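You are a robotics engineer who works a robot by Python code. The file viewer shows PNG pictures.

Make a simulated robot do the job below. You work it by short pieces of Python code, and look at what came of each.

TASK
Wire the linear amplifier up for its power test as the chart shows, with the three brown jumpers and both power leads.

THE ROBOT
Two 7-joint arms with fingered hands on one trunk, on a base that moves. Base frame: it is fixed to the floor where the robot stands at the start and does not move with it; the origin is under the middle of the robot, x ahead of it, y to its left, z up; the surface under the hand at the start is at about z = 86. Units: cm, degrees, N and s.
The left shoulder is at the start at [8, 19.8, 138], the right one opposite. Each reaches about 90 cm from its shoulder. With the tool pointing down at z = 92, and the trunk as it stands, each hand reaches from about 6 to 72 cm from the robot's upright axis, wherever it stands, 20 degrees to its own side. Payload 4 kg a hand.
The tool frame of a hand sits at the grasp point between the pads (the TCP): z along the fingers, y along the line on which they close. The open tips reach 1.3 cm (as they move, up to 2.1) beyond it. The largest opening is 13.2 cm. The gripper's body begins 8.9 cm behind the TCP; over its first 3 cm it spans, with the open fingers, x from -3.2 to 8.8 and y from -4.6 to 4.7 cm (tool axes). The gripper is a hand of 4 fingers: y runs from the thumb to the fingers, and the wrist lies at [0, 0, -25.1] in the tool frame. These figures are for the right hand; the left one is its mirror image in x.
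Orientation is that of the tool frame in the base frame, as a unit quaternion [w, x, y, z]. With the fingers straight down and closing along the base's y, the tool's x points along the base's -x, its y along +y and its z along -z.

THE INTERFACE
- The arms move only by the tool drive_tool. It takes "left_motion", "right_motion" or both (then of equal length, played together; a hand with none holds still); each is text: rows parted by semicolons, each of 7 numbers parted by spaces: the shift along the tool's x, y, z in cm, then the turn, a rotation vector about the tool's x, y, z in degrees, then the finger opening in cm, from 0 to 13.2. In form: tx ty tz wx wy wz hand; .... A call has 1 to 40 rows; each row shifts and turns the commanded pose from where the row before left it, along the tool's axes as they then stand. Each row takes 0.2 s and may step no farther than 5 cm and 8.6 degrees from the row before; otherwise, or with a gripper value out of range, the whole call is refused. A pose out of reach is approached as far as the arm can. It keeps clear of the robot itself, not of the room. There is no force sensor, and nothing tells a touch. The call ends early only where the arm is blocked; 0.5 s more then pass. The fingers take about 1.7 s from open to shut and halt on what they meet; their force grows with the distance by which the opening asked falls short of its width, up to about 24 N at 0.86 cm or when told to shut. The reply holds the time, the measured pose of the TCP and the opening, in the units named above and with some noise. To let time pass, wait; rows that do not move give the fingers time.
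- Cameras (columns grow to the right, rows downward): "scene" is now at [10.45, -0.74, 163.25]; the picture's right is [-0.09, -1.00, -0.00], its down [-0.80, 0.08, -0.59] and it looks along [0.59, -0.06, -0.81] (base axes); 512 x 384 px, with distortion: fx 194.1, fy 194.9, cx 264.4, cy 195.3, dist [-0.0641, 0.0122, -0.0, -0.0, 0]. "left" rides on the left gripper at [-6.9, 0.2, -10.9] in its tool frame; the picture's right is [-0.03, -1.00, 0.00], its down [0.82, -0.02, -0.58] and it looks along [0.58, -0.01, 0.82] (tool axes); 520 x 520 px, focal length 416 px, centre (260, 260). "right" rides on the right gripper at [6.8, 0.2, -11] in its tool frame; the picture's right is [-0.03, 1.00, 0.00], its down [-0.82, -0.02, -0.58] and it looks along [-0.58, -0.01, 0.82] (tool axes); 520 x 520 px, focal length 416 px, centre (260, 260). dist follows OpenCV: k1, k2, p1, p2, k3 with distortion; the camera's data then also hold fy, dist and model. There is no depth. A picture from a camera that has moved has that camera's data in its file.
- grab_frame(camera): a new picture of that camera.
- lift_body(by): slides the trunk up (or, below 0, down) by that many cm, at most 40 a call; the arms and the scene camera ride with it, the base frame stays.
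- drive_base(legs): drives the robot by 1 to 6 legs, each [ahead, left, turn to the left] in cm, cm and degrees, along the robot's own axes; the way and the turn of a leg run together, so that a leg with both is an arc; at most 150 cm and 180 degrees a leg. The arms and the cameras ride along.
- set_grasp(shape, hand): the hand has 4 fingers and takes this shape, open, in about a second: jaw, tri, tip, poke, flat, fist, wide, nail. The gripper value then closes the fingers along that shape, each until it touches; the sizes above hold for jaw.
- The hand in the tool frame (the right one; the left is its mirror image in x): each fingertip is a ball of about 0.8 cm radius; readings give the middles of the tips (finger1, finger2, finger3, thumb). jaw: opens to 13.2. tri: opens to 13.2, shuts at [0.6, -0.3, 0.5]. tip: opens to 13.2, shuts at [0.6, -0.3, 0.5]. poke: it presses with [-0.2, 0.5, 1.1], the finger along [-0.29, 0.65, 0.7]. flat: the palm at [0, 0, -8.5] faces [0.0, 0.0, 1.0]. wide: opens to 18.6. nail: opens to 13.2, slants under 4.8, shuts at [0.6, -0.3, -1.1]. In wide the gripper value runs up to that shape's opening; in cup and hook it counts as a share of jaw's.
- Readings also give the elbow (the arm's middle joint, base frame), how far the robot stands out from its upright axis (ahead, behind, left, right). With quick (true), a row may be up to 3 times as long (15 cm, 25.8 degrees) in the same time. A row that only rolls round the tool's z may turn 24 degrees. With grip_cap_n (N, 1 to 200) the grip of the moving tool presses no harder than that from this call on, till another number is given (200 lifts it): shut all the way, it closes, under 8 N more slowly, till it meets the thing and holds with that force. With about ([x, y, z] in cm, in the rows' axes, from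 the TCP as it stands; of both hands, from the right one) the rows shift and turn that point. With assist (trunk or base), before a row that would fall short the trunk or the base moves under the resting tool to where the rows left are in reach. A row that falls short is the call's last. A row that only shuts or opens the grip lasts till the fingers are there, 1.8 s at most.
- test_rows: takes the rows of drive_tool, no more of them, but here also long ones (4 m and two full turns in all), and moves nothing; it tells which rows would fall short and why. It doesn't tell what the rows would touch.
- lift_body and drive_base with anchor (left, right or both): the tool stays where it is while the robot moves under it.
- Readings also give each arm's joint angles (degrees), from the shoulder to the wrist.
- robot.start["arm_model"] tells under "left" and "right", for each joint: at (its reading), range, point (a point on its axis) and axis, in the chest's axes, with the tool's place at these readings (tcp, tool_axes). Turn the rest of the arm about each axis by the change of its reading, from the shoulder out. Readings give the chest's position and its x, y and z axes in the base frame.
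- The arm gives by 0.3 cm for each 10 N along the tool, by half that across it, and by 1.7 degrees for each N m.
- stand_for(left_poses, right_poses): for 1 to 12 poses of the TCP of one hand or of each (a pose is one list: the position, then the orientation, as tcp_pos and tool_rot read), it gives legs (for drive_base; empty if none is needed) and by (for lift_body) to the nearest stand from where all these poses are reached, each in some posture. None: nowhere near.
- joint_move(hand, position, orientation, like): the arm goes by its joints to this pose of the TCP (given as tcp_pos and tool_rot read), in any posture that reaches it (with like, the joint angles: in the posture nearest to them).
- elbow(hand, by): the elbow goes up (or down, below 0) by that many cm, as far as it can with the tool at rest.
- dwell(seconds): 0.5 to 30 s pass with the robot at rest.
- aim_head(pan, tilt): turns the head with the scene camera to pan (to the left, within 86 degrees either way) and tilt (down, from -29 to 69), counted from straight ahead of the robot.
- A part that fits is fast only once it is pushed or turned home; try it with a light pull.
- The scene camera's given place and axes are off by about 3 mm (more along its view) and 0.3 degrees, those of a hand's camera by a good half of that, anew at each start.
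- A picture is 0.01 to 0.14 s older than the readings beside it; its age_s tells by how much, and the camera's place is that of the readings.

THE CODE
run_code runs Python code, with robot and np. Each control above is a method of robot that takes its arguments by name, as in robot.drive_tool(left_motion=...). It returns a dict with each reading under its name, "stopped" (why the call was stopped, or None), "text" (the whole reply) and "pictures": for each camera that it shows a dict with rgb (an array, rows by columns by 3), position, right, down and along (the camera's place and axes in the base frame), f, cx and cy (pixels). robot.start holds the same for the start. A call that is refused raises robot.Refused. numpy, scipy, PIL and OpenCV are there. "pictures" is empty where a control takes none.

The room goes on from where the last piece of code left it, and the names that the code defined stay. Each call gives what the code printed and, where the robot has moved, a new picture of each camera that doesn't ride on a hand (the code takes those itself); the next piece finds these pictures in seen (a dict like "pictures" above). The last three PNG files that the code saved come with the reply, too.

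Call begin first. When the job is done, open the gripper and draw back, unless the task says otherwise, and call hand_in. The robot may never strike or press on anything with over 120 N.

Request:
begin()

```text
The code runs in /workdir/runs/start0.
time_s: 0.0
left_tcp_pos: [31.27, 4.98, 98.76]
left_tool_rot: [0.0, 0.0, 1.0, 0.0]
left_width: 13.19
left_shape: jaw
left_fingertips: [[-1.75, 7.45, 0.59], [1.82, 7.47, 0.5], [1.87, -7.43, 0.53], [-1.83, -7.46, 0.53]]
left_joint angles: [-32.3, -51.5, 80.9, 84.6, 117.2, 151.2, -120.5]
left_elbow: [6.4, 20.88, 114.59]
right_tcp_pos: [37.69, -26.21, 98.67]
right_tool_rot: [0.0, 0.0, 1.0, 0.0]
right_width: 13.17
right_shape: jaw
right_fingertips: [[1.82, 7.44, 0.51], [-1.74, 7.4, 0.54], [-1.79, -7.34, 0.41], [1.76, -7.42, 0.52]]
right_joint angles: [12.0, -39.9, 73.5, 83.5, 109.1, 160.3, 7.1]
right_elbow: [9.38, -20.23, 113.18]
trunk travel left (down, up): [-79.0, 5.0]
robot x, y, heading: [-0.02, -0.23, -0.2]
stands out: [42.8, 27.5, 34.7, 34.4]
chest position: [0.16, -0.08, 137.98]
chest axes: [[1.0, 0.0, -0.0009], [0.0, 1.0, 0.0003], [0.0009, -0.0003, 1.0]]
head pan, tilt: [-5.4, 53.7]
at 0 s; pictures: scene
```

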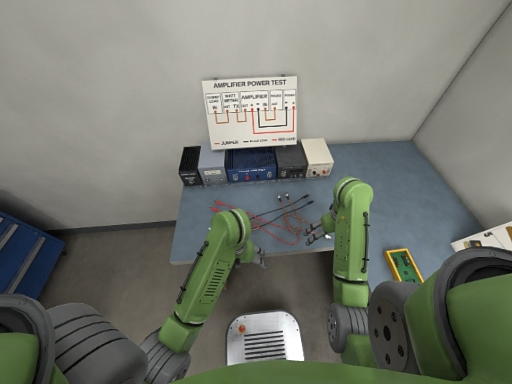

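```python
from PIL import Image
import json
print(robot.start.keys())
print(robot.start['arm_model'])
def save(p,name,scale=1,box=None):
    im=Image.fromarray(p['rgb'] if isinstance(p,dict) else p)
    if box: im=im.crop(box)
    if scale!=1: im=im.resize((int(im.width*scale),int(im.height*scale)),Image.LANCZOS)
    im.save(name)
s=robot.grab_frame(camera='scene'); print(s.keys()); print({k:v for k,v in s['pictures']['scene'].items() if k!='rgb'})
save(s['pictures']['scene'],'s.png',4,(150,60,400,290))
l=robot.grab_frame(camera='left')['pictures']['left']; save(l,'l.png',1.5)
r=robot.grab_frame(camera='right')['pictures']['right']; save(r,'r.png',1.5)
```

```text
dict_keys(['stopped', 'text', 'time_s', 'left_tcp_pos', 'left_tool_rot', 'left_width', 'left_shape', 'left_fingertips', 'left_joint angles', 'left_elbow', 'right_tcp_pos', 'right_tool_rot', 'right_width', 'right_shape', 'right_fingertips', 'right_joint angles', 'right_elbow', 'trunk travel left (down, up)', 'robot x, y, heading', 'stands out', 'chest position', 'chest axes', 'head pan, tilt', 'pictures', 'arm_model'])
{'left': {'at': [-32.33, -51.45, 80.92, 84.55, 117.16, 151.21, -120.5], 'range': [[-107.0, 107.0], [-66.0, 124.0], [-26.0, 95.0], [2.0, 147.0], [-164.0, 164.0], [-164.0, 164.0], [-172.0, 172.0]], 'point': [[7.87, 19.79, 10.02], [7.88, 19.79, 0.01], [-3.21, 26.81, -10.46], [6.43, 20.71, -23.3], [15.21, 15.16, -22.61], [31.21, 5.03, -14.14], [31.22, 5.02, -21.14]], 'axis': [[-0.0009, 0.0003, 1.0], [-0.5349, -0.8449, -0.0002], [-0.5349, -0.8449, -0.0002], [-0.5349, -0.8449, -0.0002], [-0.7714, 0.4884, -0.4079], [-0.4401, 0.7462, 0.4995], [-0.001, 0.0003, 1.0]], 'slides': [False, False, False, False, False, False, False], 'tcp': [31.24, 5.02, -39.28], 'tool_axes': [[-1.0, 0.0, -0.001], [0.0, 1.0, -0.0003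], [0.001, -0.0003, -1.0]]}, 'right': {'at': [12.05, -39.87, 73.48, 83.53, 109.11, 160.34, 7.06], 'range': [[-107.0, 107.0], [-66.0, 124.0], [-26.0, 95.0], [2.0, 147.0], [-164.0, 164.0], [-164.0, 164.0], [-172.0, 172.0]], 'point': [[7.87, -19.71, 10.03], [7.88, -19.71, 0.03], [-2.64, -17.47, -12.87], [9.4, -20.04, -24.85], [19.5, -22.2, -23.6], [37.55, -26.05, -14.12], [37.56, -26.05, -21.12]], 'axis': [[0.0009, -0.0003, -1.0], [-0.2088, -0.978, 0.0001], [-0.2088, -0.978, 0.0001], [-0.2088, -0.978, 0.0001], [0.8699, -0.1856, 0.457], [0.8599, 0.1063, -0.4993], [0.0011, -0.0003, -1.0]], 'slides': [False, False, False, False, False, False, False], 'tcp': [37.58, -26.06, -39.25], 'tool_axes': [[-1.0, 0.0, -0.0011], [0.0, 1.0, -0.0003], [0.0011, -0.0003, -1.0]]}}
dict_keys(['stopped', 'text', 'taken', 'pictures'])
{'position': array([ 10.45,  -0.74, 163.25]), 'right': array([-9.420e-02, -9.956e-01, -2.000e-04]), 'down': array([-0.8024,  0.0761, -0.5919]), 'along': array([ 0.5893, -0.0556, -0.806 ]), 'f': 194.1, 'cx': 264.4, 'cy': 195.3, 'fy': 194.9, 'dist': array([-0.0641,  0.0122, -0.    , -0.    ,  0.    ]), 'model': 'radial', 'age_s': 0.038}
at 0 s; pictures: s.png, l.png, r.png
```

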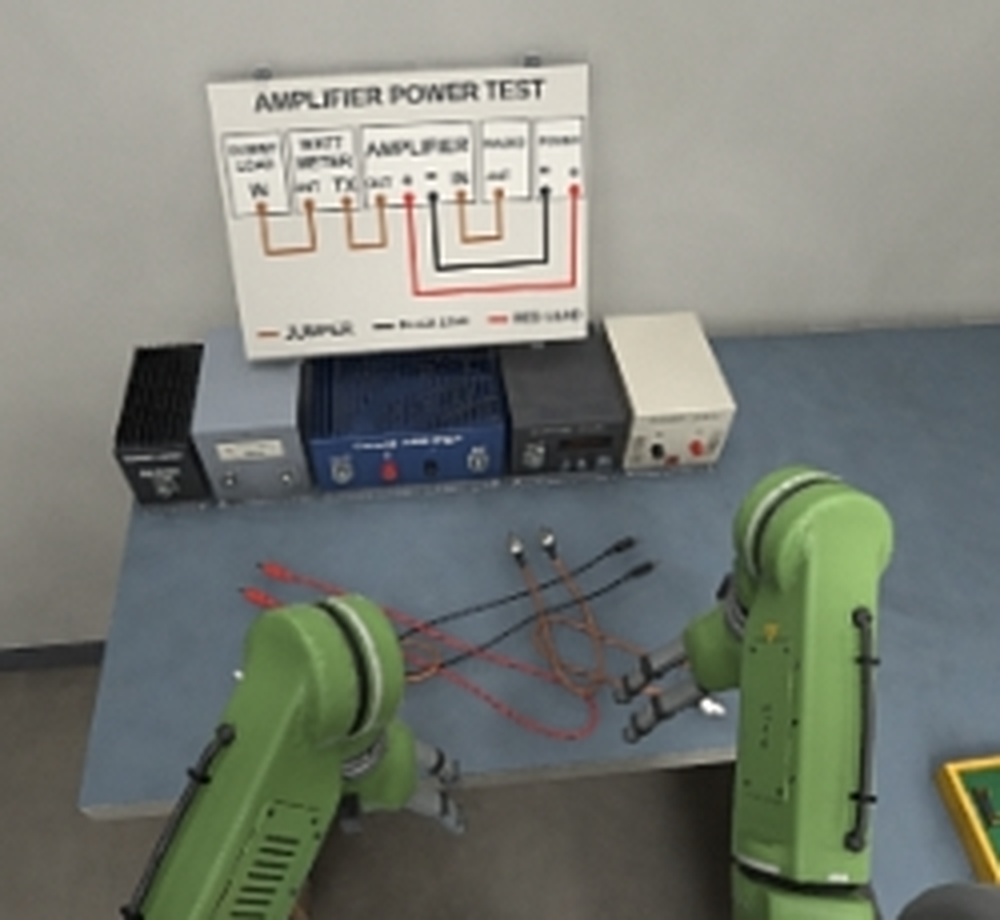

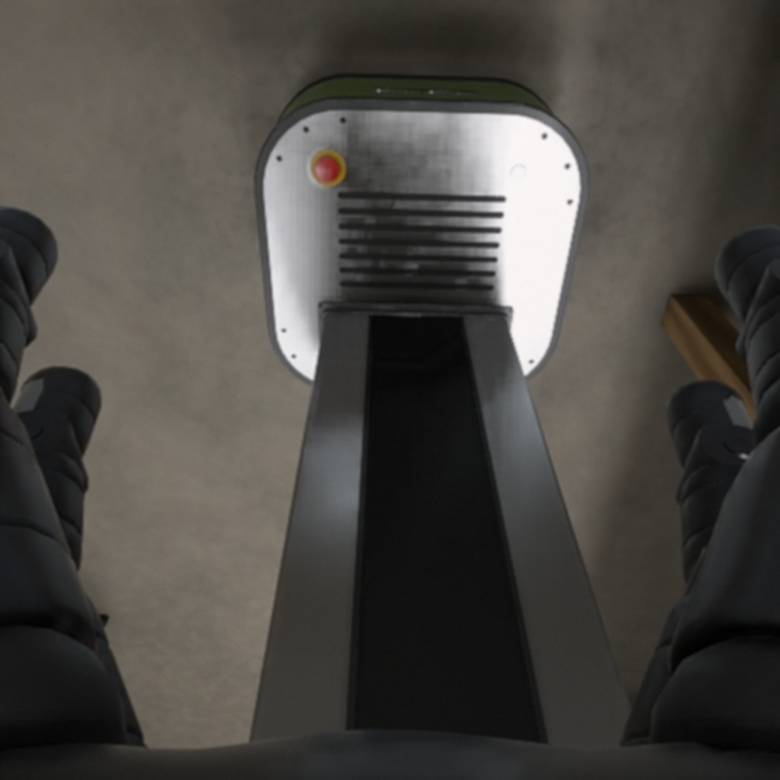

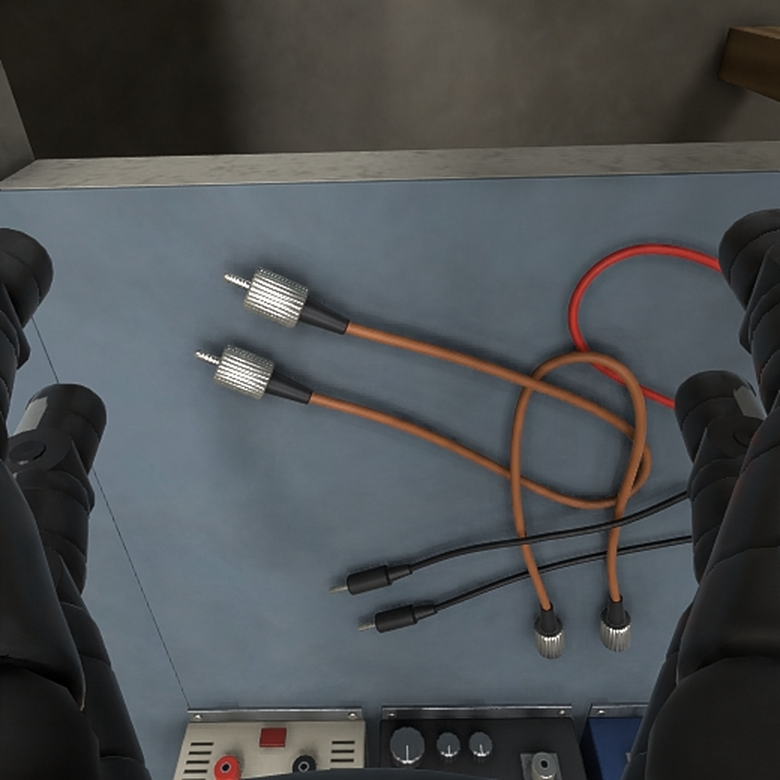

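```python
from scipy.spatial.transform import Rotation as Rot
import cv2, time
np.set_printoptions(precision=2,suppress=True,linewidth=150)
def q2R(q): return Rot.from_quat([q[1],q[2],q[3],q[0]]).as_matrix()
def R2q(R):
    q=Rot.from_matrix(R).as_quat(); return [float(q[3]),float(q[0]),float(q[1]),float(q[2])]
ST=dict(robot.start)
def upd(r):
    for k,v in r.items():
        if k not in('pictures','text'): ST[k]=v
    if r.get('stopped'): print('STOPPED:',r['stopped'])
    return r
def pose(h): return np.array(ST[h+'_tcp_pos'],float), q2R(ST[h+'_tool_rot'])
CMD={h:list(pose(h))+[13.2] for h in('left','right')}
def sync(h):
    p,R=pose(h); CMD[h][0]=p; CMD[h][1]=R
def mkrows(p0,R0,p1,R1,w,step=4.0,ang=7.5,n=None):
    rv=Rot.from_matrix(R0.T@R1).as_rotvec()
    if n is None: n=max(1,int(np.ceil(np.linalg.norm(p1-p0)/step)),int(np.ceil(np.degrees(np.linalg.norm(rv))/ang)))
    rows=[];R=R0.copy();d=(p1-p0)/n
    for i in range(n):
        t=R.T@d
        rows.append(list(t)+list(np.degrees(rv)/n)+[w])
        R=R@Rot.from_rotvec(rv/n).as_matrix()
    return rows
def fmt(rows): return '; '.join(' '.join('%.4f'%x for x in r) for r in rows)
def show(h):
    p,R=pose(h); print(h,'p',p,'x',R[:,0],'y',R[:,1],'z',R[:,2],'w',ST[h+'_width'],'J',ST[h+'_joint angles'],'t',ST['time_s'])
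def Rdown(yaw=0,pitch=0):
    # fingers down; yaw about base z; pitch>0 leans the fingers toward the (yawed) +x
    R0=np.array([[-1,0,0],[0,1,0],[0,0,-1.]])
    return Rot.from_euler('z',yaw,degrees=True).as_matrix()@Rot.from_euler('y',-pitch,degrees=True).as_matrix()@R0
def test(h,p,R):
    p0,R0=pose(h)
    r=robot.test_rows(**{h+'_motion':fmt(mkrows(p0,R0,np.array(p,float),R,CMD[h][2],step=10,ang=15))})
    print(r['text'])
    return r
r=test('right',[45,-15,110],Rdown(0,0))
r=test('left',[45,25,110],Rdown(-179,0))
r=test('left',[45,25,110],Rdown(179,0))
print(robot.stand_for(right_poses=[[65,15,92]+R2q(Rdown(0,30)),[65,-20,92]+R2q(Rdown(0,30))])['text'])
```

```text
right hand would fall short: row 1, 2 (row 1: the arm would meet the robot's body; short by 7.7 cm and 0.0 degrees; the last pose is in reach with the trunk moved by 5.0 cm; with assist the robot looks for a place from which the rows are in reach)
right fingertips at the last pose, as now bent (base frame): [[43.2, -7.5, 109.6], [46.8, -7.5, 109.6], [46.8, -22.3, 109.6], [43.2, -22.3, 109.6]]
left hand would fall short: row 3, 4, 5, 6, 7, 8, 9, 10, 11, 12 (row 3: joint 3, 7 at its end (1 is at the shoulder); short by 0.3 cm and 2.0 degrees; the last pose is in reach with the trunk moved by 5.0 cm; with assist the robot looks for a place from which the rows are in reach)
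left fingertips at the last pose, as now bent (base frame): [[43.4, 17.6, 109.5], [47.0, 17.6, 109.5], [46.7, 32.4, 109.5], [43.1, 32.4, 109.5]]
left hand would fall short: row 7, 8, 9, 10, 11, 12 (row 7: joint 3, 6 at its end (1 is at the shoulder); short by 2.3 cm and 14.0 degrees; the last pose is in reach with the trunk moved by 5.0 cm; with assist the robot looks for a place from which the rows are in reach)
left fingertips at the last pose, as now bent (base frame): [[43.1, 17.7, 109.5], [46.7, 17.6, 109.5], [47.0, 32.4, 109.5], [43.4, 32.5, 109.5]]
legs: [[7.5, 15.0, 0.0]]
by: 0.0
at 0 s; pictures: scene
```

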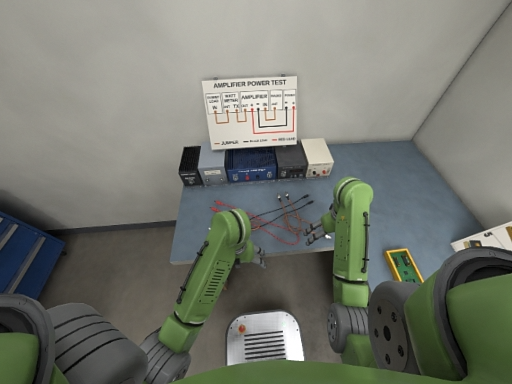

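```python
def ray(P,u,v):
    x=(u-P['cx'])/P['f']; y=(v-P['cy'])/P.get('fy',P['f'])
    if 'dist' in P and P['dist'] is not None:
        xy=cv2.undistortPoints(np.array([[[x,y]]],float),np.eye(3),np.array(P['dist'],float))[0,0]; x,y=xy
    d=np.array(P['right'])*x+np.array(P['down'])*y+np.array(P['along']); return np.array(P['position'],float),d/np.linalg.norm(d)
def hit(P,u,v,val=86,ax=2):
    o,d=ray(P,u,v); return o+d*(val-o[ax])/d[ax]
def proj(P,X):
    d=np.array(X,float)-P['position']; x=d@P['right']/(d@P['along']); y=d@P['down']/(d@P['along'])
    if 'dist' in P and P['dist'] is not None:
        r2=x*x+y*y; k=1+P['dist'][0]*r2+P['dist'][1]*r2*r2; x*=k;y*=k
    return np.array([P['cx']+P['f']*x,P['cy']+P.get('fy',P['f'])*y])
def tri(obs):
    A=np.zeros((3,3));b=np.zeros(3)
    for P,u,v in obs:
        o,d=ray(P,u,v);M=np.eye(3)-np.outer(d,d);A+=M;b+=M@o
    X=np.linalg.solve(A,b)
    return X,[np.round(proj(P,X)-[u,v],1) for P,u,v in obs]
S0=s['pictures']['scene']; R0pic=robot.grab_frame(camera='right')['pictures']['right']
for n,(u,v) in dict(dummyL=(135,505),pwrR=(718,468),tabFL=(80,808),tabFR=(735,752),tabBR=(1000,322),amp=(400,487),red1=(270,572),red2=(255,597),blk=(625,545),j=(516,548),j2=(710,708)).items():
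    print(n,hit(S0,150+u/4,60+v/4))
for n,(u,v) in dict(pwr=(190,712),edge=(400,180),j1=(275,297),j2=(243,371),j3=(549,638),j4=(616,632),b1=(368,580),b2=(395,618)).items():
    print(n,hit(R0pic,u/1.5,v/1.5,86.5))
AM=robot.start['arm_model']
def chest():
    return np.array(ST['chest position'],float), np.array(ST['chest axes'],float).T
def fk(h,J,full=False):
    m=AM[h]; R=np.eye(3); t=np.zeros(3); pts=[]
    for i in range(7):
        a=np.array(m['axis'][i]);a=a/np.linalg.norm(a);p=np.array(m['point'][i])
        pts.append(R@p+t)
        Ri=Rot.from_rotvec(a*np.radians(J[i]-m['at'][i])).as_matrix()
        t=t+R@(p-Ri@p); R=R@Ri
    P=R@np.array(m['tcp'])+t; Rt=R@np.array(m['tool_axes']).T
    c,Rc=chest()
    if full: return c+Rc@P,Rc@Rt,np.array([c+Rc@q for q in pts])
    return c+Rc@P,Rc@Rt
print(fk('right',ST['right_joint angles'],True)); print(fk('left',ST['left_joint angles'],True))
```

```text
dummyL [76.62 34.91 86.  ]
pwrR [ 75.68 -41.87  86.  ]
tabFL [37.55 34.81 86.  ]
tabFR [ 37.22 -32.26  86.  ]
tabBR [102.45 -98.02  86.  ]
amp [76.32  0.57 86.  ]
red1 [64.5  16.85 86.  ]
red2 [61.1  18.46 86.  ]
blk [ 64.41 -26.57  86.  ]
j [ 65.23 -13.11  86.  ]
j2 [ 42.3  -31.01  86.  ]
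pwr [ 75.03 -41.26  86.5 ]
edge [ 37.88 -25.7   86.5 ]
j1 [ 42.49 -30.9   86.5 ]
j2 [ 46.08 -32.79  86.5 ]
j3 [ 66.67 -16.77  86.5 ]
j4 [ 66.14 -12.66  86.5 ]
b1 [ 60.68 -27.91  86.5 ]
b2 [ 64.34 -26.42  86.5 ]
(array([ 37.69, -26.12,  98.67]), array([[-1., -0., -0.],
       [-0.,  1., -0.],
       [ 0., -0., -1.]]), array([[  8.04, -19.79, 148.  ],
       [  8.04, -19.79, 138.  ],
       [ -2.5 , -17.55, 125.11],
       [  9.53, -20.11, 113.12],
       [ 19.63, -22.26, 114.35],
       [ 37.7 , -26.1 , 123.8 ],
       [ 37.7 , -26.1 , 116.8 ]]))
(array([31.34,  4.97, 98.66]), array([[-1., -0., -0.],
       [-0.,  1., -0.],
       [ 0., -0., -1.]]), array([[  8.04,  19.71, 148.  ],
       [  8.04,  19.71, 137.99],
       [ -3.07,  26.73, 127.54],
       [  6.55,  20.65, 114.68],
       [ 15.33,  15.1 , 115.35],
       [ 31.35,   4.98, 123.8 ],
       [ 31.35,   4.97, 116.8 ]]))
at 0 s; pictures: none, as the robot has not moved
```

```python
def drive(h,rows,**kw):
    out=None
    for i in range(0,len(rows),40):
        out=upd(robot.drive_tool(**{h+'_motion':fmt(rows[i:i+40])},**kw))
        if out.get('stopped'): break
    return out
def move(h,p=None,R=None,w=None,step=4.0,ang=7.5,n=None,tol=0.5,**kw):
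    p0,R0,w0=CMD[h]
    p1=p0.copy() if p is None else np.array(p,float); R1=R0 if R is None else R; w=w0 if w is None else w
    out=drive(h,mkrows(p0,R0,p1,R1,w,step,ang,n),**kw)
    pm,Rm=pose(h); e=pm-p1; ea=np.degrees(Rot.from_matrix(R1.T@Rm).magnitude())
    CMD[h]=[p1,R1,w]
    if out.get('stopped') or 'short' in out['text']:
        print('!!',[ln for ln in out['text'].split('\n') if 'short' in ln or 'stop' in ln]); sync(h)
    if np.linalg.norm(e)>tol or ea>2: print('  err',e,round(ea,1))
    return out
def lift(by,**kw):
    r=upd(robot.lift_body(by=by,**kw)); sync('left'); sync('right'); return r
def grab(c): return robot.grab_frame(camera=c)['pictures'][c]
r=lift(5); print(r['text'])
r=test('left',[30,42,108],Rdown(0,0))
r=test('right',[45,-15,112],Rdown(0,10))
r=test('right',[30,-42,108],Rdown(0,0))
```

```text
time_s: 1.2
left_tcp_pos: [31.38, 4.91, 103.67]
left_tool_rot: [-0.001, 0.0, 1.0, 0.0]
left_width: 13.19
left_shape: jaw
left_fingertips: [[-1.75, 7.45, 0.59], [1.82, 7.47, 0.5], [1.87, -7.43, 0.53], [-1.83, -7.46, 0.53]]
left_joint angles: [-32.4, -52.1, 82.1, 83.9, 117.4, 150.9, -120.2]
left_elbow: [6.58, 20.88, 119.69]
right_tcp_pos: [37.69, -26.09, 103.64]
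right_tool_rot: [-0.001, 0.0, 1.0, 0.0]
right_width: 13.17
right_shape: jaw
right_fingertips: [[1.82, 7.44, 0.51], [-1.74, 7.4, 0.54], [-1.79, -7.34, 0.41], [1.76, -7.42, 0.52]]
right_joint angles: [12.0, -40.5, 74.7, 82.8, 109.4, 160.1, 7.4]
right_elbow: [9.57, -20.44, 118.4]
trunk travel left (down, up): [-84.0, 0.0]
robot x, y, heading: [-0.02, -0.23, -0.2]
stands out: [42.9, 27.5, 34.8, 34.4]
chest position: [0.18, -0.02, 142.75]
chest axes: [[1.0, 0.0, -0.001], [0.0, 1.0, 0.0003], [0.001, -0.0003, 1.0]]
head pan, tilt: [-5.4, 53.7]
left hand would fall short: row 2, 3, 4 (row 2: the arm would meet the robot's body; short by 1.6 cm and 0.0 degrees; no clear posture reaches the last pose from here; it does with the base 10.0 cm ahead and 0.0 to the left; it does with the tool turned by [11.0, -11.0, 0.0] degrees about the base axes; with assist the robot looks for a place from which the rows are in reach)
left fingertips at the last pose, as now bent (base frame): [[31.7, 49.5, 107.5], [28.1, 49.5, 107.5], [28.1, 34.7, 107.5], [31.7, 34.7, 107.5]]
every row is in reach
right fingertips at the last pose, as now bent (base frame): [[43.3, -7.6, 111.3], [46.8, -7.6, 111.9], [46.8, -22.4, 111.9], [43.3, -22.4, 111.3]]
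right hand would fall short: row 1, 2 (row 1: the arm would meet the robot's body; short by 6.8 cm and 0.0 degrees; no clear posture reaches the last pose from here; it does with the base 10.0 cm ahead and 0.0 to the left; it does with the tool turned by [-15.0, 0.0, 0.0] degrees about the base axes; with assist the robot looks for a place from which the rows are in reach)
right fingertips at the last pose, as now bent (base frame): [[28.2, -34.6, 107.6], [31.8, -34.6, 107.6], [31.8, -49.4, 107.6], [28.2, -49.4, 107.6]]
at 1 s; pictures: scene
```

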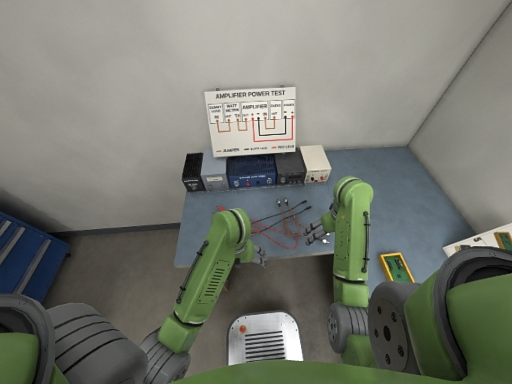

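```python
def RH(h,yaw=0,pitch=0,roll=0):
    # camera behind the hand, looking along yaw
    R0=np.array([[-1,0,0],[0,1,0],[0,0,-1.]]) if h=='right' else np.array([[1,0,0],[0,-1,0],[0,0,-1.]])
    return Rot.from_euler('z',yaw,degrees=True).as_matrix()@Rot.from_euler('y',-pitch,degrees=True).as_matrix()@Rot.from_euler('x',roll,degrees=True).as_matrix()@R0
def testpath(h,wps):
    p0,R0=pose(h); rows=[]
    for p,R in wps:
        p=np.array(p,float); rows+=mkrows(p0,R0,p,R,CMD[h][2],step=10,ang=20); p0,R0=p,R
    r=robot.test_rows(**{h+'_motion':fmt(rows)}); print(r['text'].split('\n')[0]); return 'every row' in r['text']
testpath('left',[([42,20,104],RH('left',-90,0)),([48,25,106],RH('left',0,10))])
testpath('right',[([50,-25,106],RH('right',0,10))])
```

```text
every row is in reach
every row is in reach
at 1 s; pictures: scene
```

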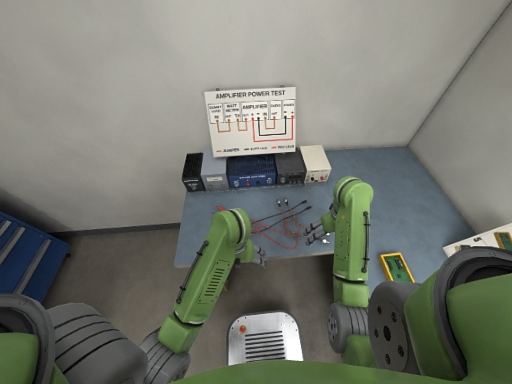

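```python
move('left',[42,20,104],RH('left',-90,0)); move('left',[48,25,106],RH('left',0,10))
move('right',[50,-25,106],RH('right',0,10))
show('left');show('right')
def up(P,name,scale=2,box=None):
    # hand pictures are upside down when the camera is behind the hand: box/coords stay in raw picture
    save(P,name,scale,box)
L1=grab('left');R1=grab('right')
save(L1,'l.png',2);save(R1,'r.png',2)
for P in (L1,R1): print({k:v for k,v in P.items() if k!='rgb'})
```

```text
left p [ 47.92  25.04 106.24] x [ 0.98 -0.    0.18] y [-0.   -1.    0.01] z [ 0.18 -0.01 -0.98] w 13.19 J [8.7, -17.5, 57.3, 84.8, 118.2, 152.3, 18.4] t 10.3
right p [ 49.88 -24.8  106.16] x [-0.99  0.   -0.17] y [0. 1. 0.] z [ 0.17  0.   -0.99] w 13.17 J [7.8, -18.5, 65.8, 73.0, 125.4, 142.9, 26.7] t 10.3
{'position': array([ 39.27,  24.91, 115.79]), 'right': array([-0.02,  1.  , -0.01]), 'down': array([0.7 , 0.02, 0.71]), 'along': array([ 0.71,  0.01, -0.7 ]), 'f': 416.4, 'cx': 260.0, 'cy': 260.0, 'age_s': 0.041}
{'position': array([ 41.16, -24.7 , 115.7 ]), 'right': array([0.03, 1.  , 0.  ]), 'down': array([ 0.7 , -0.02,  0.71]), 'along': array([ 0.71, -0.01, -0.7 ]), 'f': 416.4, 'cx': 260.0, 'cy': 260.0, 'age_s': 0.025}
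at 10 s; pictures: scene, l.png, r.png
```

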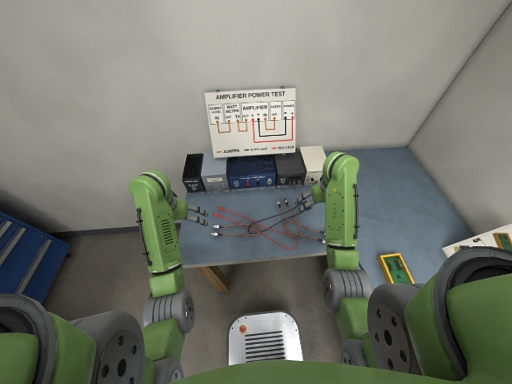

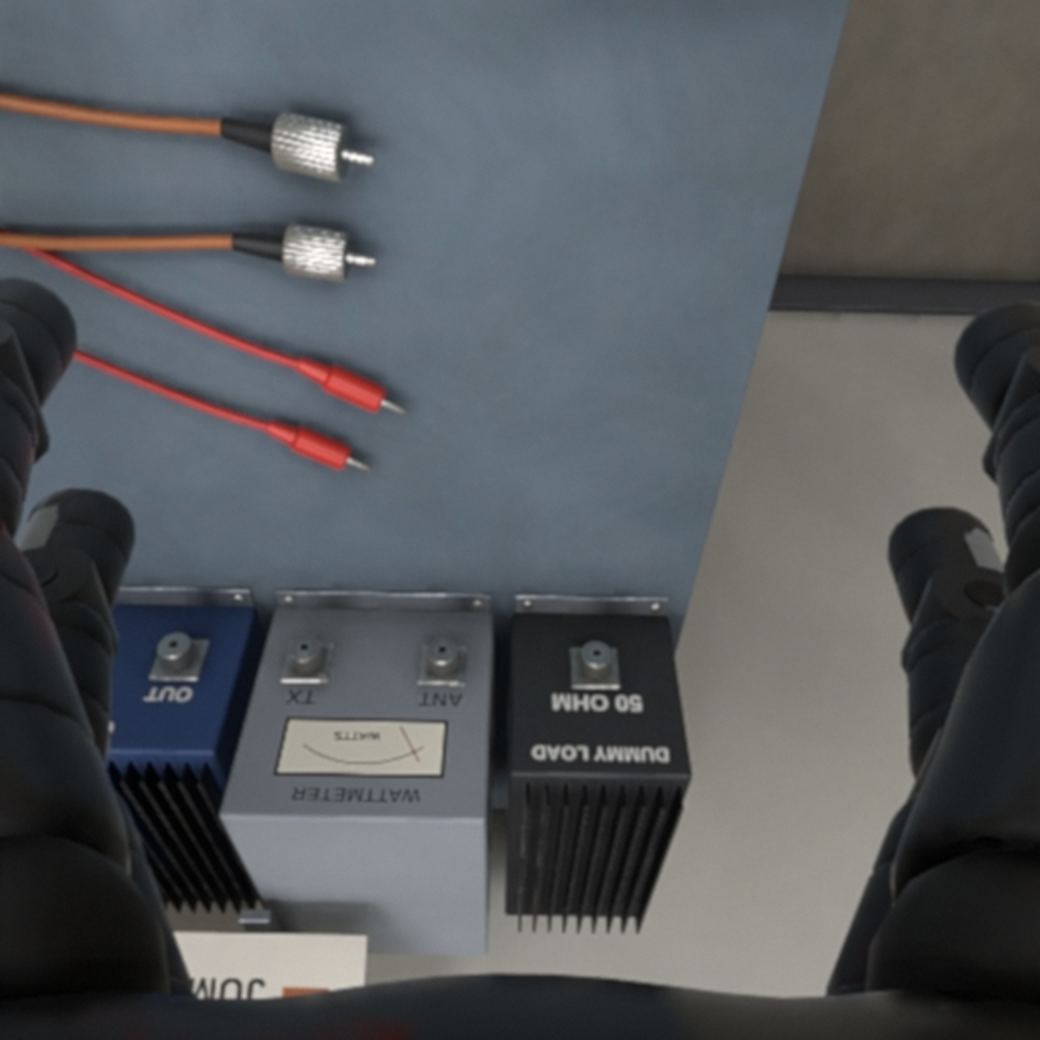

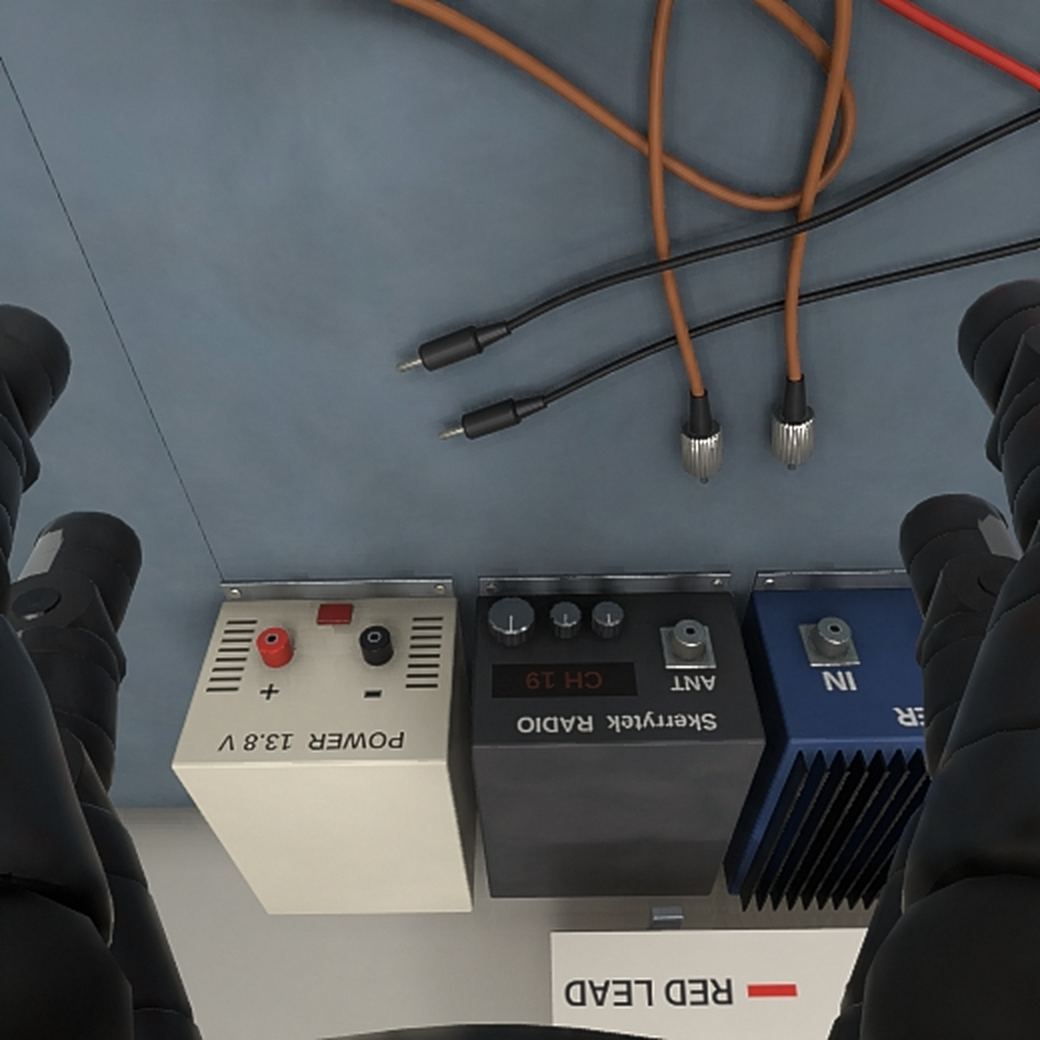

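```python
def flip(P):
    Q=dict(P); Q['rgb']=np.ascontiguousarray(P['rgb'][::-1,::-1]); Q['right']=-np.array(P['right']); Q['down']=-np.array(P['down']); Q['position']=np.array(P['position'],float);Q['along']=np.array(P['along'],float); return Q
def grab(c):
    P=robot.grab_frame(camera=c)['pictures'][c]
    if c=='scene': return P
    Q=flip(P); Q['tcp']=pose(c); return Q
L1=flip(L1);R1=flip(R1);R0f=flip(R0pic)
move('left',[46,36,106],RH('left',0,15))
move('right',[50,-2,106],RH('right',0,10)); show('right')
R2=grab('right'); save(R2,'r2.png',2)
move('right',[42,-2,107],RH('right',0,0)); show('right')
R3=grab('right'); save(R3,'r3.png',2)
move('right',[52,-4,116],RH('right',0,50)); show('right')
R4=grab('right'); save(R4,'r4.png',2)
```

```text
right p [ 49.77  -2.1  106.22] x [-0.98  0.   -0.17] y [0. 1. 0.] z [ 0.17  0.   -0.98] w 13.17 J [-25.2, -7.3, 56.7, 71.5, 117.0, 145.8, 54.7] t 13.8
right p [ 41.76  -1.9  107.29] x [-1.    0.   -0.01] y [0. 1. 0.] z [ 0.01  0.   -1.  ] w 13.17 J [-28.0, -26.1, 85.0, 56.5, 114.6, 153.9, 52.7] t 14.9
right p [ 51.98  -4.04 116.07] x [-0.64 -0.   -0.77] y [-0.  1. -0.] z [ 0.77 -0.   -0.64] w 13.17 J [-32.5, -28.6, 57.6, 100.5, 123.8, 102.2, 82.6] t 16.8
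at 17 s; pictures: scene, r2.png, r3.png, r4.png
```

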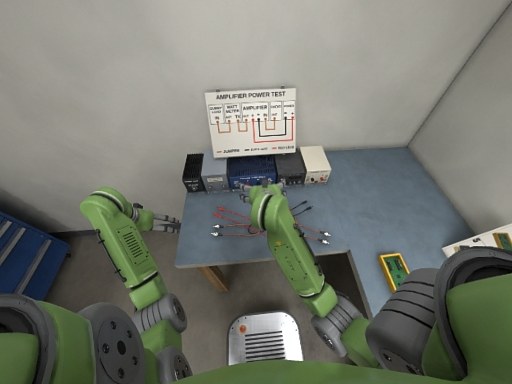

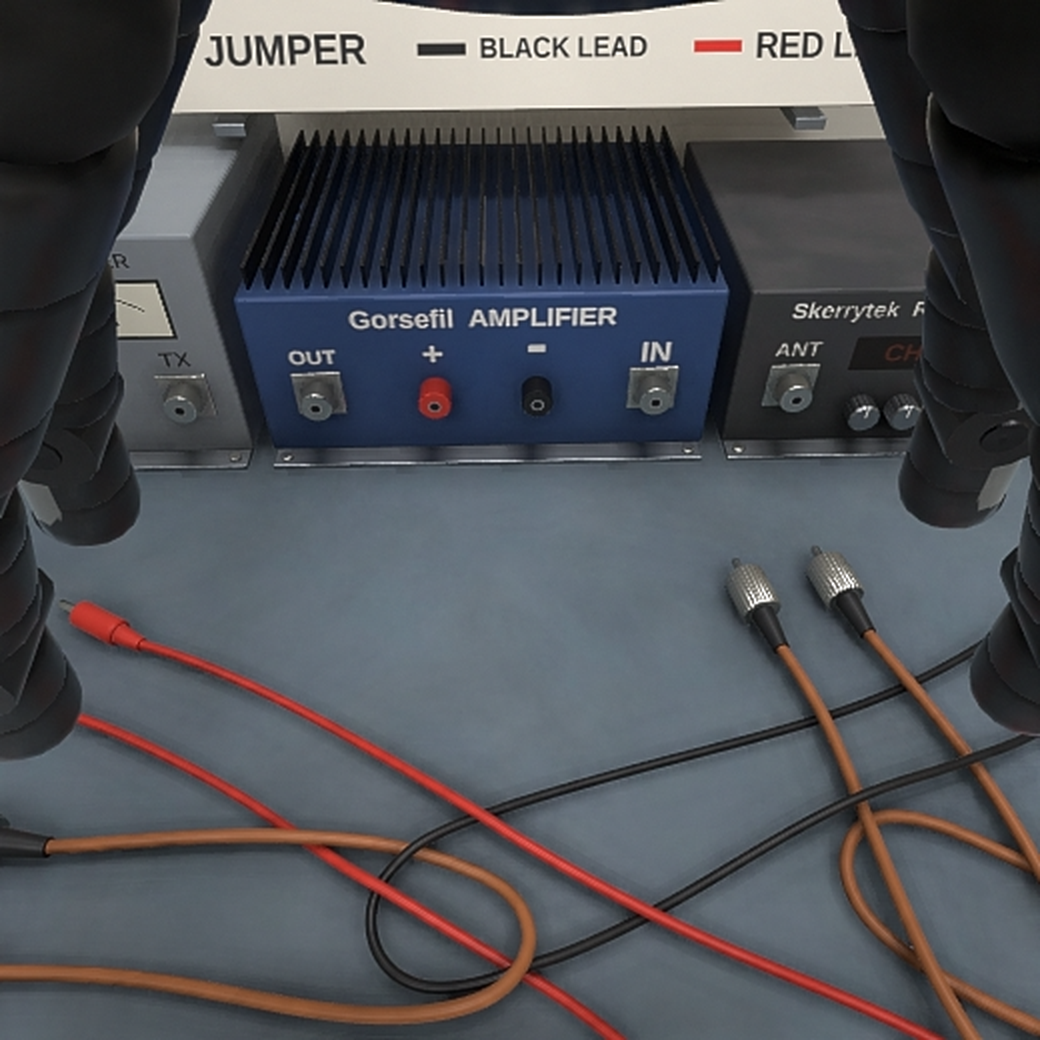

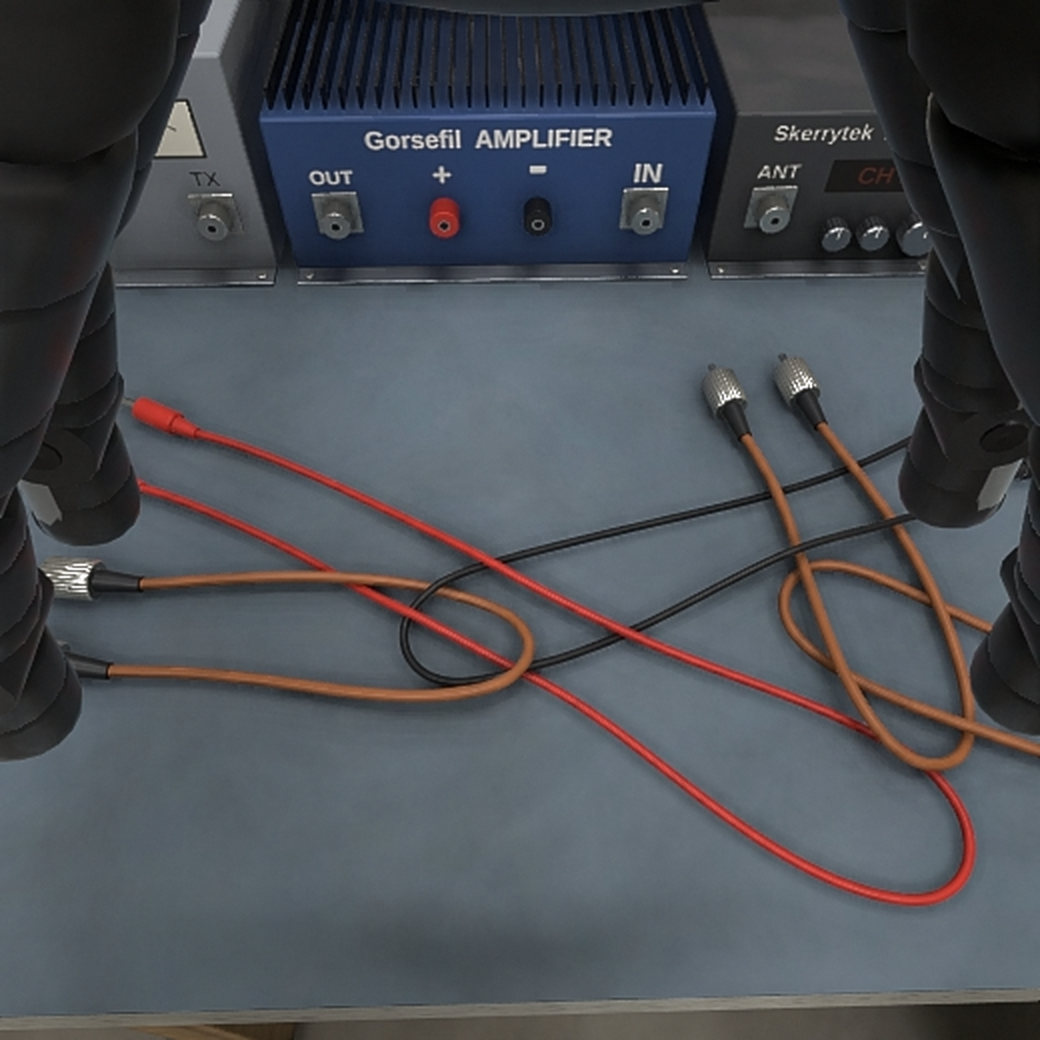

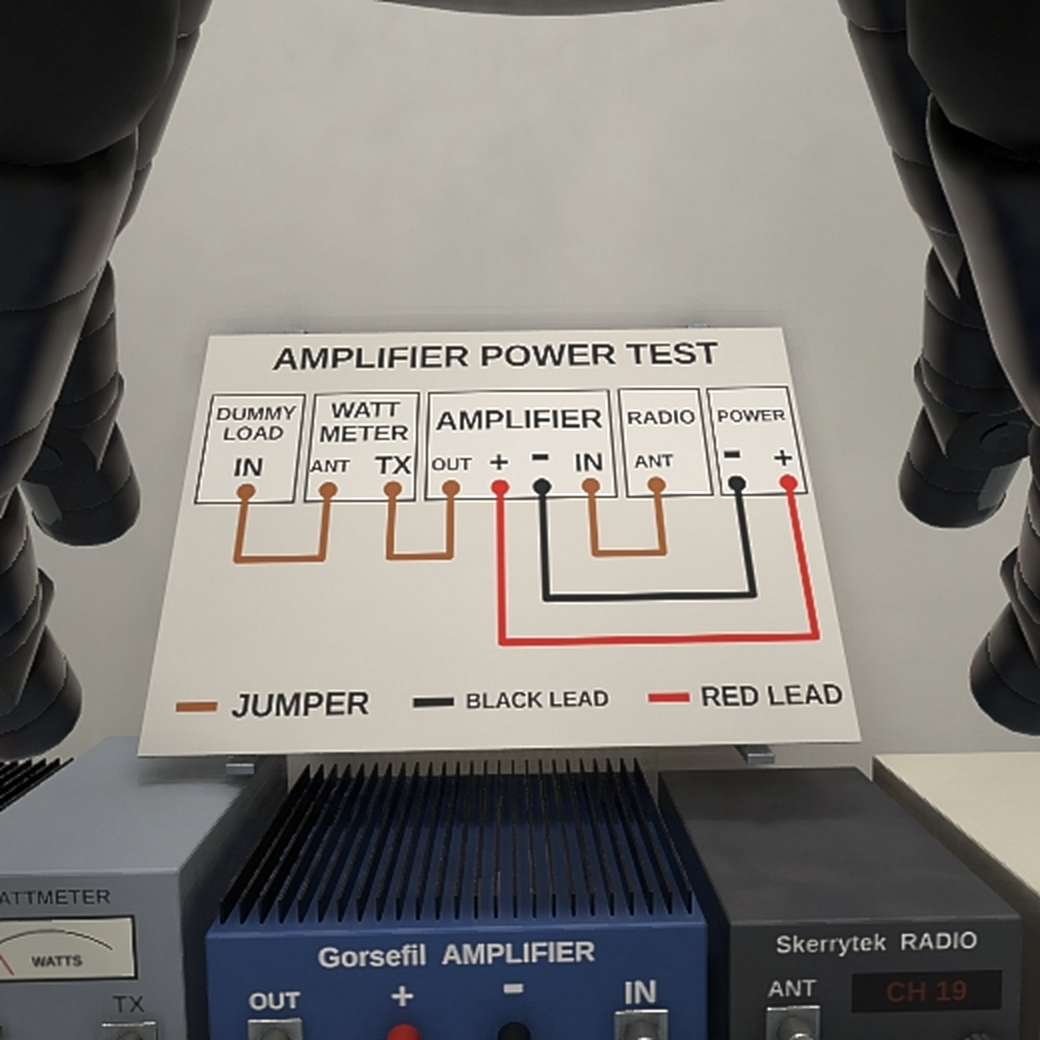

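```python
move('right',[45,-10,107],RH('right',0,5))
ims=[]
def grip(h,w,**kw):
    r=upd(robot.drive_tool(**{h+'_motion':'0 0 0 0 0 0 %.3f'%w},**kw)); CMD[h][2]=w; return r
for sh in ['jaw','tri','tip','nail']:
    upd(robot.set_grasp(shape=sh,hand='right'))
    for w in (4,2,0):
        grip('right',w); print(sh,w,ST['right_width'],ST['right_fingertips'])
        if w==2: ims.append(grab('right')['rgb'])
Image.fromarray(np.vstack([np.hstack(ims[:2]),np.hstack(ims[2:])])).save('a.png')
```

```text
jaw 4 4.09 [[1.85, 2.56, 0.53], [-1.84, 2.59, 0.49], [-1.82, -2.56, 0.47], [1.76, -3.08, 0.49]]
jaw 2 1.83 [[1.89, 1.51, 0.54], [-1.84, 1.51, 0.52], [-1.77, -1.48, 0.5], [1.83, -1.58, 0.52]]
jaw 0 0.0 [[1.77, 0.76, 0.51], [-1.81, 0.66, 0.51], [-1.78, -0.48, 0.5], [1.78, -0.46, 0.52]]
tri 4 3.93 [[1.8, 2.53, 0.46], [-1.8, 2.49, 0.55], [-1.75, -2.46, 0.42], [1.89, -2.79, 0.45]]
tri 2 1.8 [[1.82, 1.75, 0.54], [-1.79, 1.6, 0.51], [-1.86, -1.61, 0.45], [1.79, -1.68, 0.42]]
tri 0 0.0 [[1.77, 0.67, 0.53], [-1.8, 0.44, 0.45], [-1.79, -0.47, 0.53], [1.84, -0.33, 0.56]]
tip 4 3.63 [[1.81, 2.61, 0.48], [-1.86, 2.56, 0.51], [-1.8, -2.64, 0.47], [1.83, -2.71, 0.48]]
tip 2 2.06 [[1.67, 1.87, 0.49], [-1.81, 1.77, 0.63], [-1.79, -1.76, 0.55], [1.83, -1.79, 0.54]]
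tip 0 0.0 [[1.73, 0.52, 0.52], [-1.76, 0.6, 0.49], [-1.9, -0.38, 0.5], [1.9, -0.53, 0.59]]
nail 4 3.82 [[1.76, 2.62, -1.16], [-1.78, 2.44, -1.24], [-1.81, -2.57, -1.17], [1.78, -2.78, -1.13]]
nail 2 1.97 [[1.78, 1.8, -1.13], [-1.77, 1.76, -1.07], [-1.86, -1.79, -1.11], [1.82, -1.83, -1.03]]
nail 0 0.01 [[1.83, 0.44, -1.16], [-1.82, 0.6, -0.97], [-1.78, -0.61, -0.95], [1.9, -0.56, -1.0]]
at 42 s; pictures: scene, a.png
```

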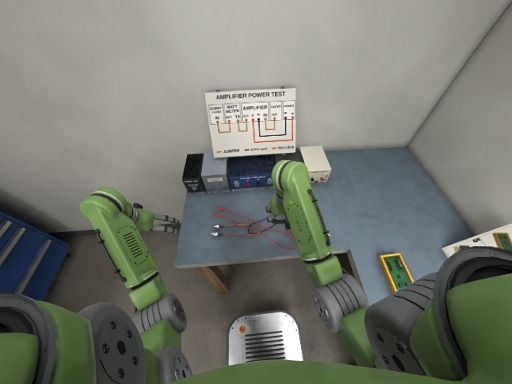

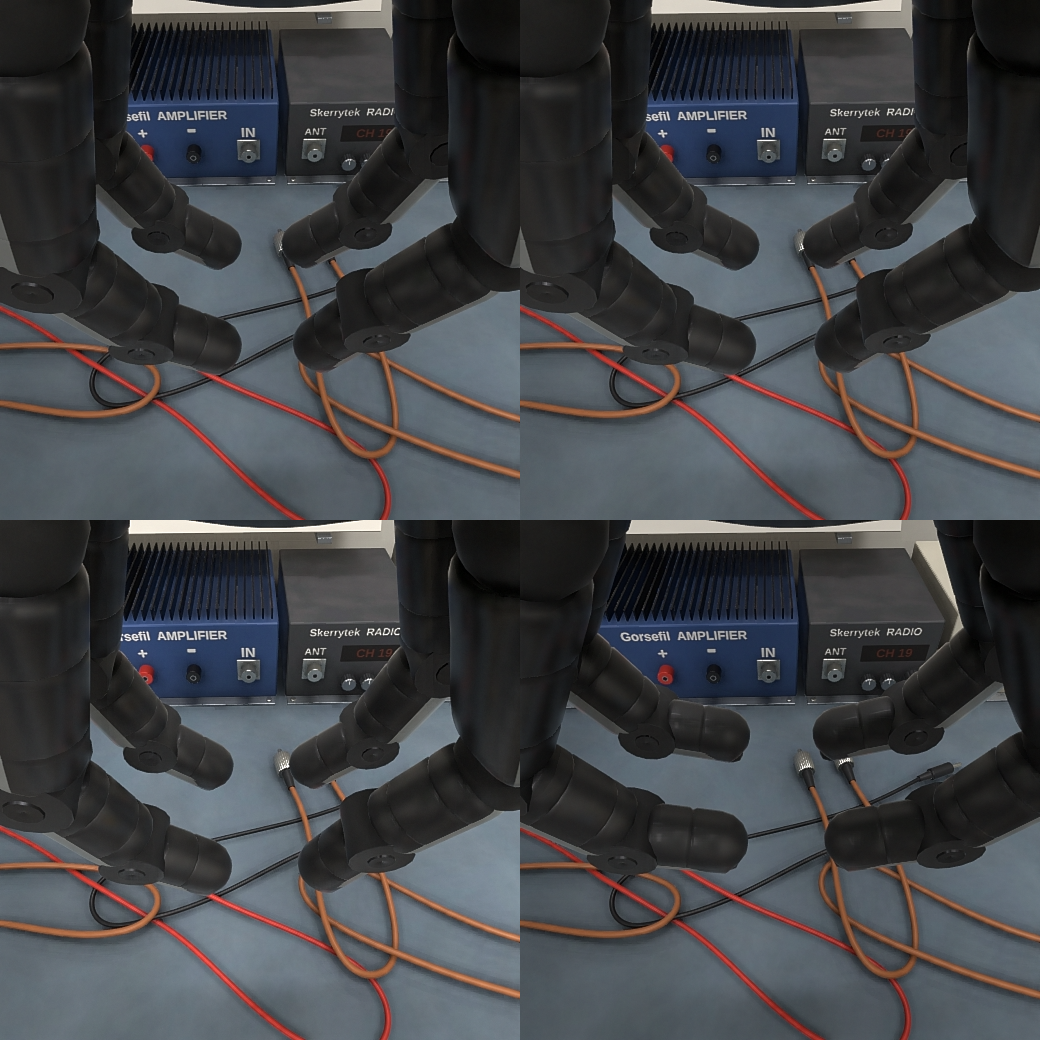

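```python
print(testpath('right',[([48,-8,104],RH('right',90,0))]))
print(testpath('left',[([48,25,106],RH('left',-60,30)),([48,5,104],RH('left',-90,55))]))
```

```text
every row is in reach
True
left hand would fall short: row 6, 7 (row 6: joint 5 at its end (1 is at the shoulder); short by 2.1 cm and 4.0 degrees; another posture of the arm reaches the last pose; with assist the robot looks for a place from which the rows are in reach)
False
at 42 s; pictures: scene
```

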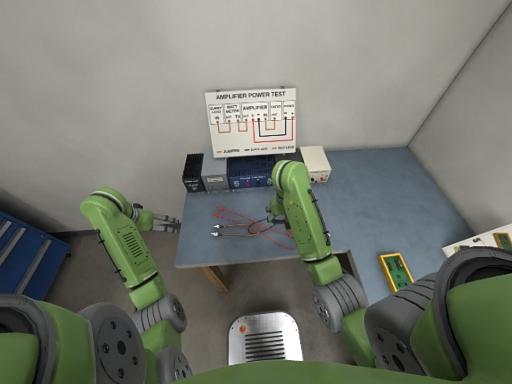

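```python
from scipy.optimize import least_squares
def ik(h,p,R,J0=None):
    J0=np.array(ST[h+'_joint angles'] if J0 is None else J0,float); rg=np.array(AM[h]['range'])
    def f(J):
        P,Q=fk(h,J); return np.r_[P-p,np.degrees(Rot.from_matrix(R.T@Q).as_rotvec())*0.3,(J-J0)*0.002]
    r=least_squares(f,np.clip(J0,rg[:,0]+2.1,rg[:,1]-2.1),bounds=(rg[:,0]+2,rg[:,1]-2))
    return np.round(r.x),round(float(np.linalg.norm(r.fun[:6])),2)
for yaw in(-90,-70,-50):
  for pitch in (20,35,55):
    print(yaw,pitch,ik('left',[46,3,104],RH('left',yaw,pitch)),ik('left',[46,3,104],RH('left',yaw,pitch),[0,-20,60,80,-110,-150,0]))
print(testpath('left',[([46,25,106],RH('left',-50,30)),([44,3,104],RH('left',-60,50))]))
```

```text
-90 20 (array([-12., -13.,  55.,  75., 143., 145., -37.]), 0.0) (array([  -0.,   44.,  -24.,    4., -162., -162., -170.]), 33.3)
-90 35 (array([ -4.,  -8.,  38.,  87., 162., 142., -36.]), 0.0) (array([  -1.,   44.,  -24.,    4., -162., -162., -170.]), 28.92)
-90 55 (array([  3.,  21., -12., 108., 162., 161., -53.]), 3.61) (array([  -1.,   44.,  -24.,    4., -162., -162., -170.]), 23.12)
-70 20 (array([-14., -15.,  50.,  86., 144., 139., -12.]), 0.0) (array([   2.,   42.,  -24.,    4., -162., -162., -170.]), 32.73)
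-70 35 (array([ -6.,   8.,  -7., 125., 162., 135., -10.]), 0.1) (array([   2.,   42.,  -24.,    4., -162., -162., -170.]), 28.26)
-70 55 (array([ -3.,  13., -12., 127., 162., 142., -16.]), 5.8) (array([   2.,   43.,  -24.,    4., -162., -162., -170.]), 22.29)
-50 20 (array([-18., -17.,  46.,  94., 142., 133.,  13.]), 0.0) (array([  -1.,   38.,  -24.,    4., -162., -150., -170.]), 32.6)
-50 35 (array([-12., -13.,  20., 117., 162., 116.,  20.]), 0.01) (array([   2.,   39.,  -24.,    4., -162., -156., -170.]), 28.29)
-50 55 (array([-17.,  -3., -12., 140., 162., 101.,  34.]), 4.94) (array([   4.,   41.,  -24.,    4., -162., -160., -170.]), 22.52)
left hand would fall short: row 5, 6 (row 5: joint 5 at its end (1 is at the shoulder); short by 5.7 cm and 6.0 degrees; another posture of the arm reaches the last pose; with assist the robot looks for a place from which the rows are in reach)
False
at 42 s; pictures: scene
```

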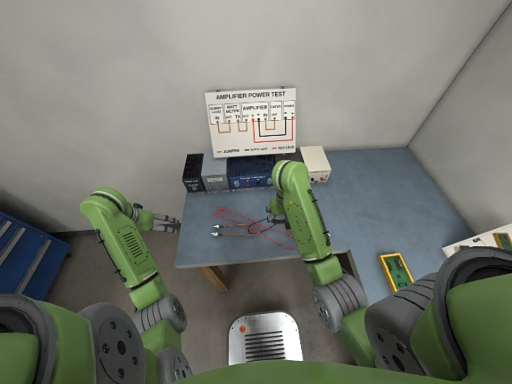

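```python
ok=testpath('left',[([46,25,106],RH('left',-50,20)),([47,6,106],RH('left',-90,27))])
if ok:
    move('right',[47,-8,108],RH('right',90,0),w=2)
    move('left',[46,25,106],RH('left',-50,20)); move('left',[47,6,106],RH('left',-90,27))
    a=grab('left'); a2=grab('right')
    upd(robot.set_grasp(shape='jaw',hand='right')); grip('right',2)
    b=grab('left'); b2=grab('right')
    save(a,'a.png',2); save(b,'b.png',2); show('left'); show('right')
    Image.fromarray(np.vstack([a2['rgb'][170:400,110:410],b2['rgb'][170:400,110:410]])).resize((900,1380),Image.LANCZOS).point(lambda v:min(255,v*2)).save('c.png')
```

```text
every row is in reach
left p [ 46.98   5.86 106.09] x [ 0.   -0.89  0.46] y [-1. -0. -0.] z [ 0.   -0.46 -0.89] w 13.19 J [-3.6, -15.4, 61.4, 71.9, 148.9, 148.6, -44.0] t 52.7
right p [ 46.93  -8.13 108.06] x [-0. -1.  0.] y [-1.  0. -0.] z [ 0. -0. -1.] w 2.0 J [-16.8, -20.9, 89.0, 46.0, 117.4, 150.7, -45.6] t 52.7
at 53 s; pictures: scene, a.png, b.png, c.png
```

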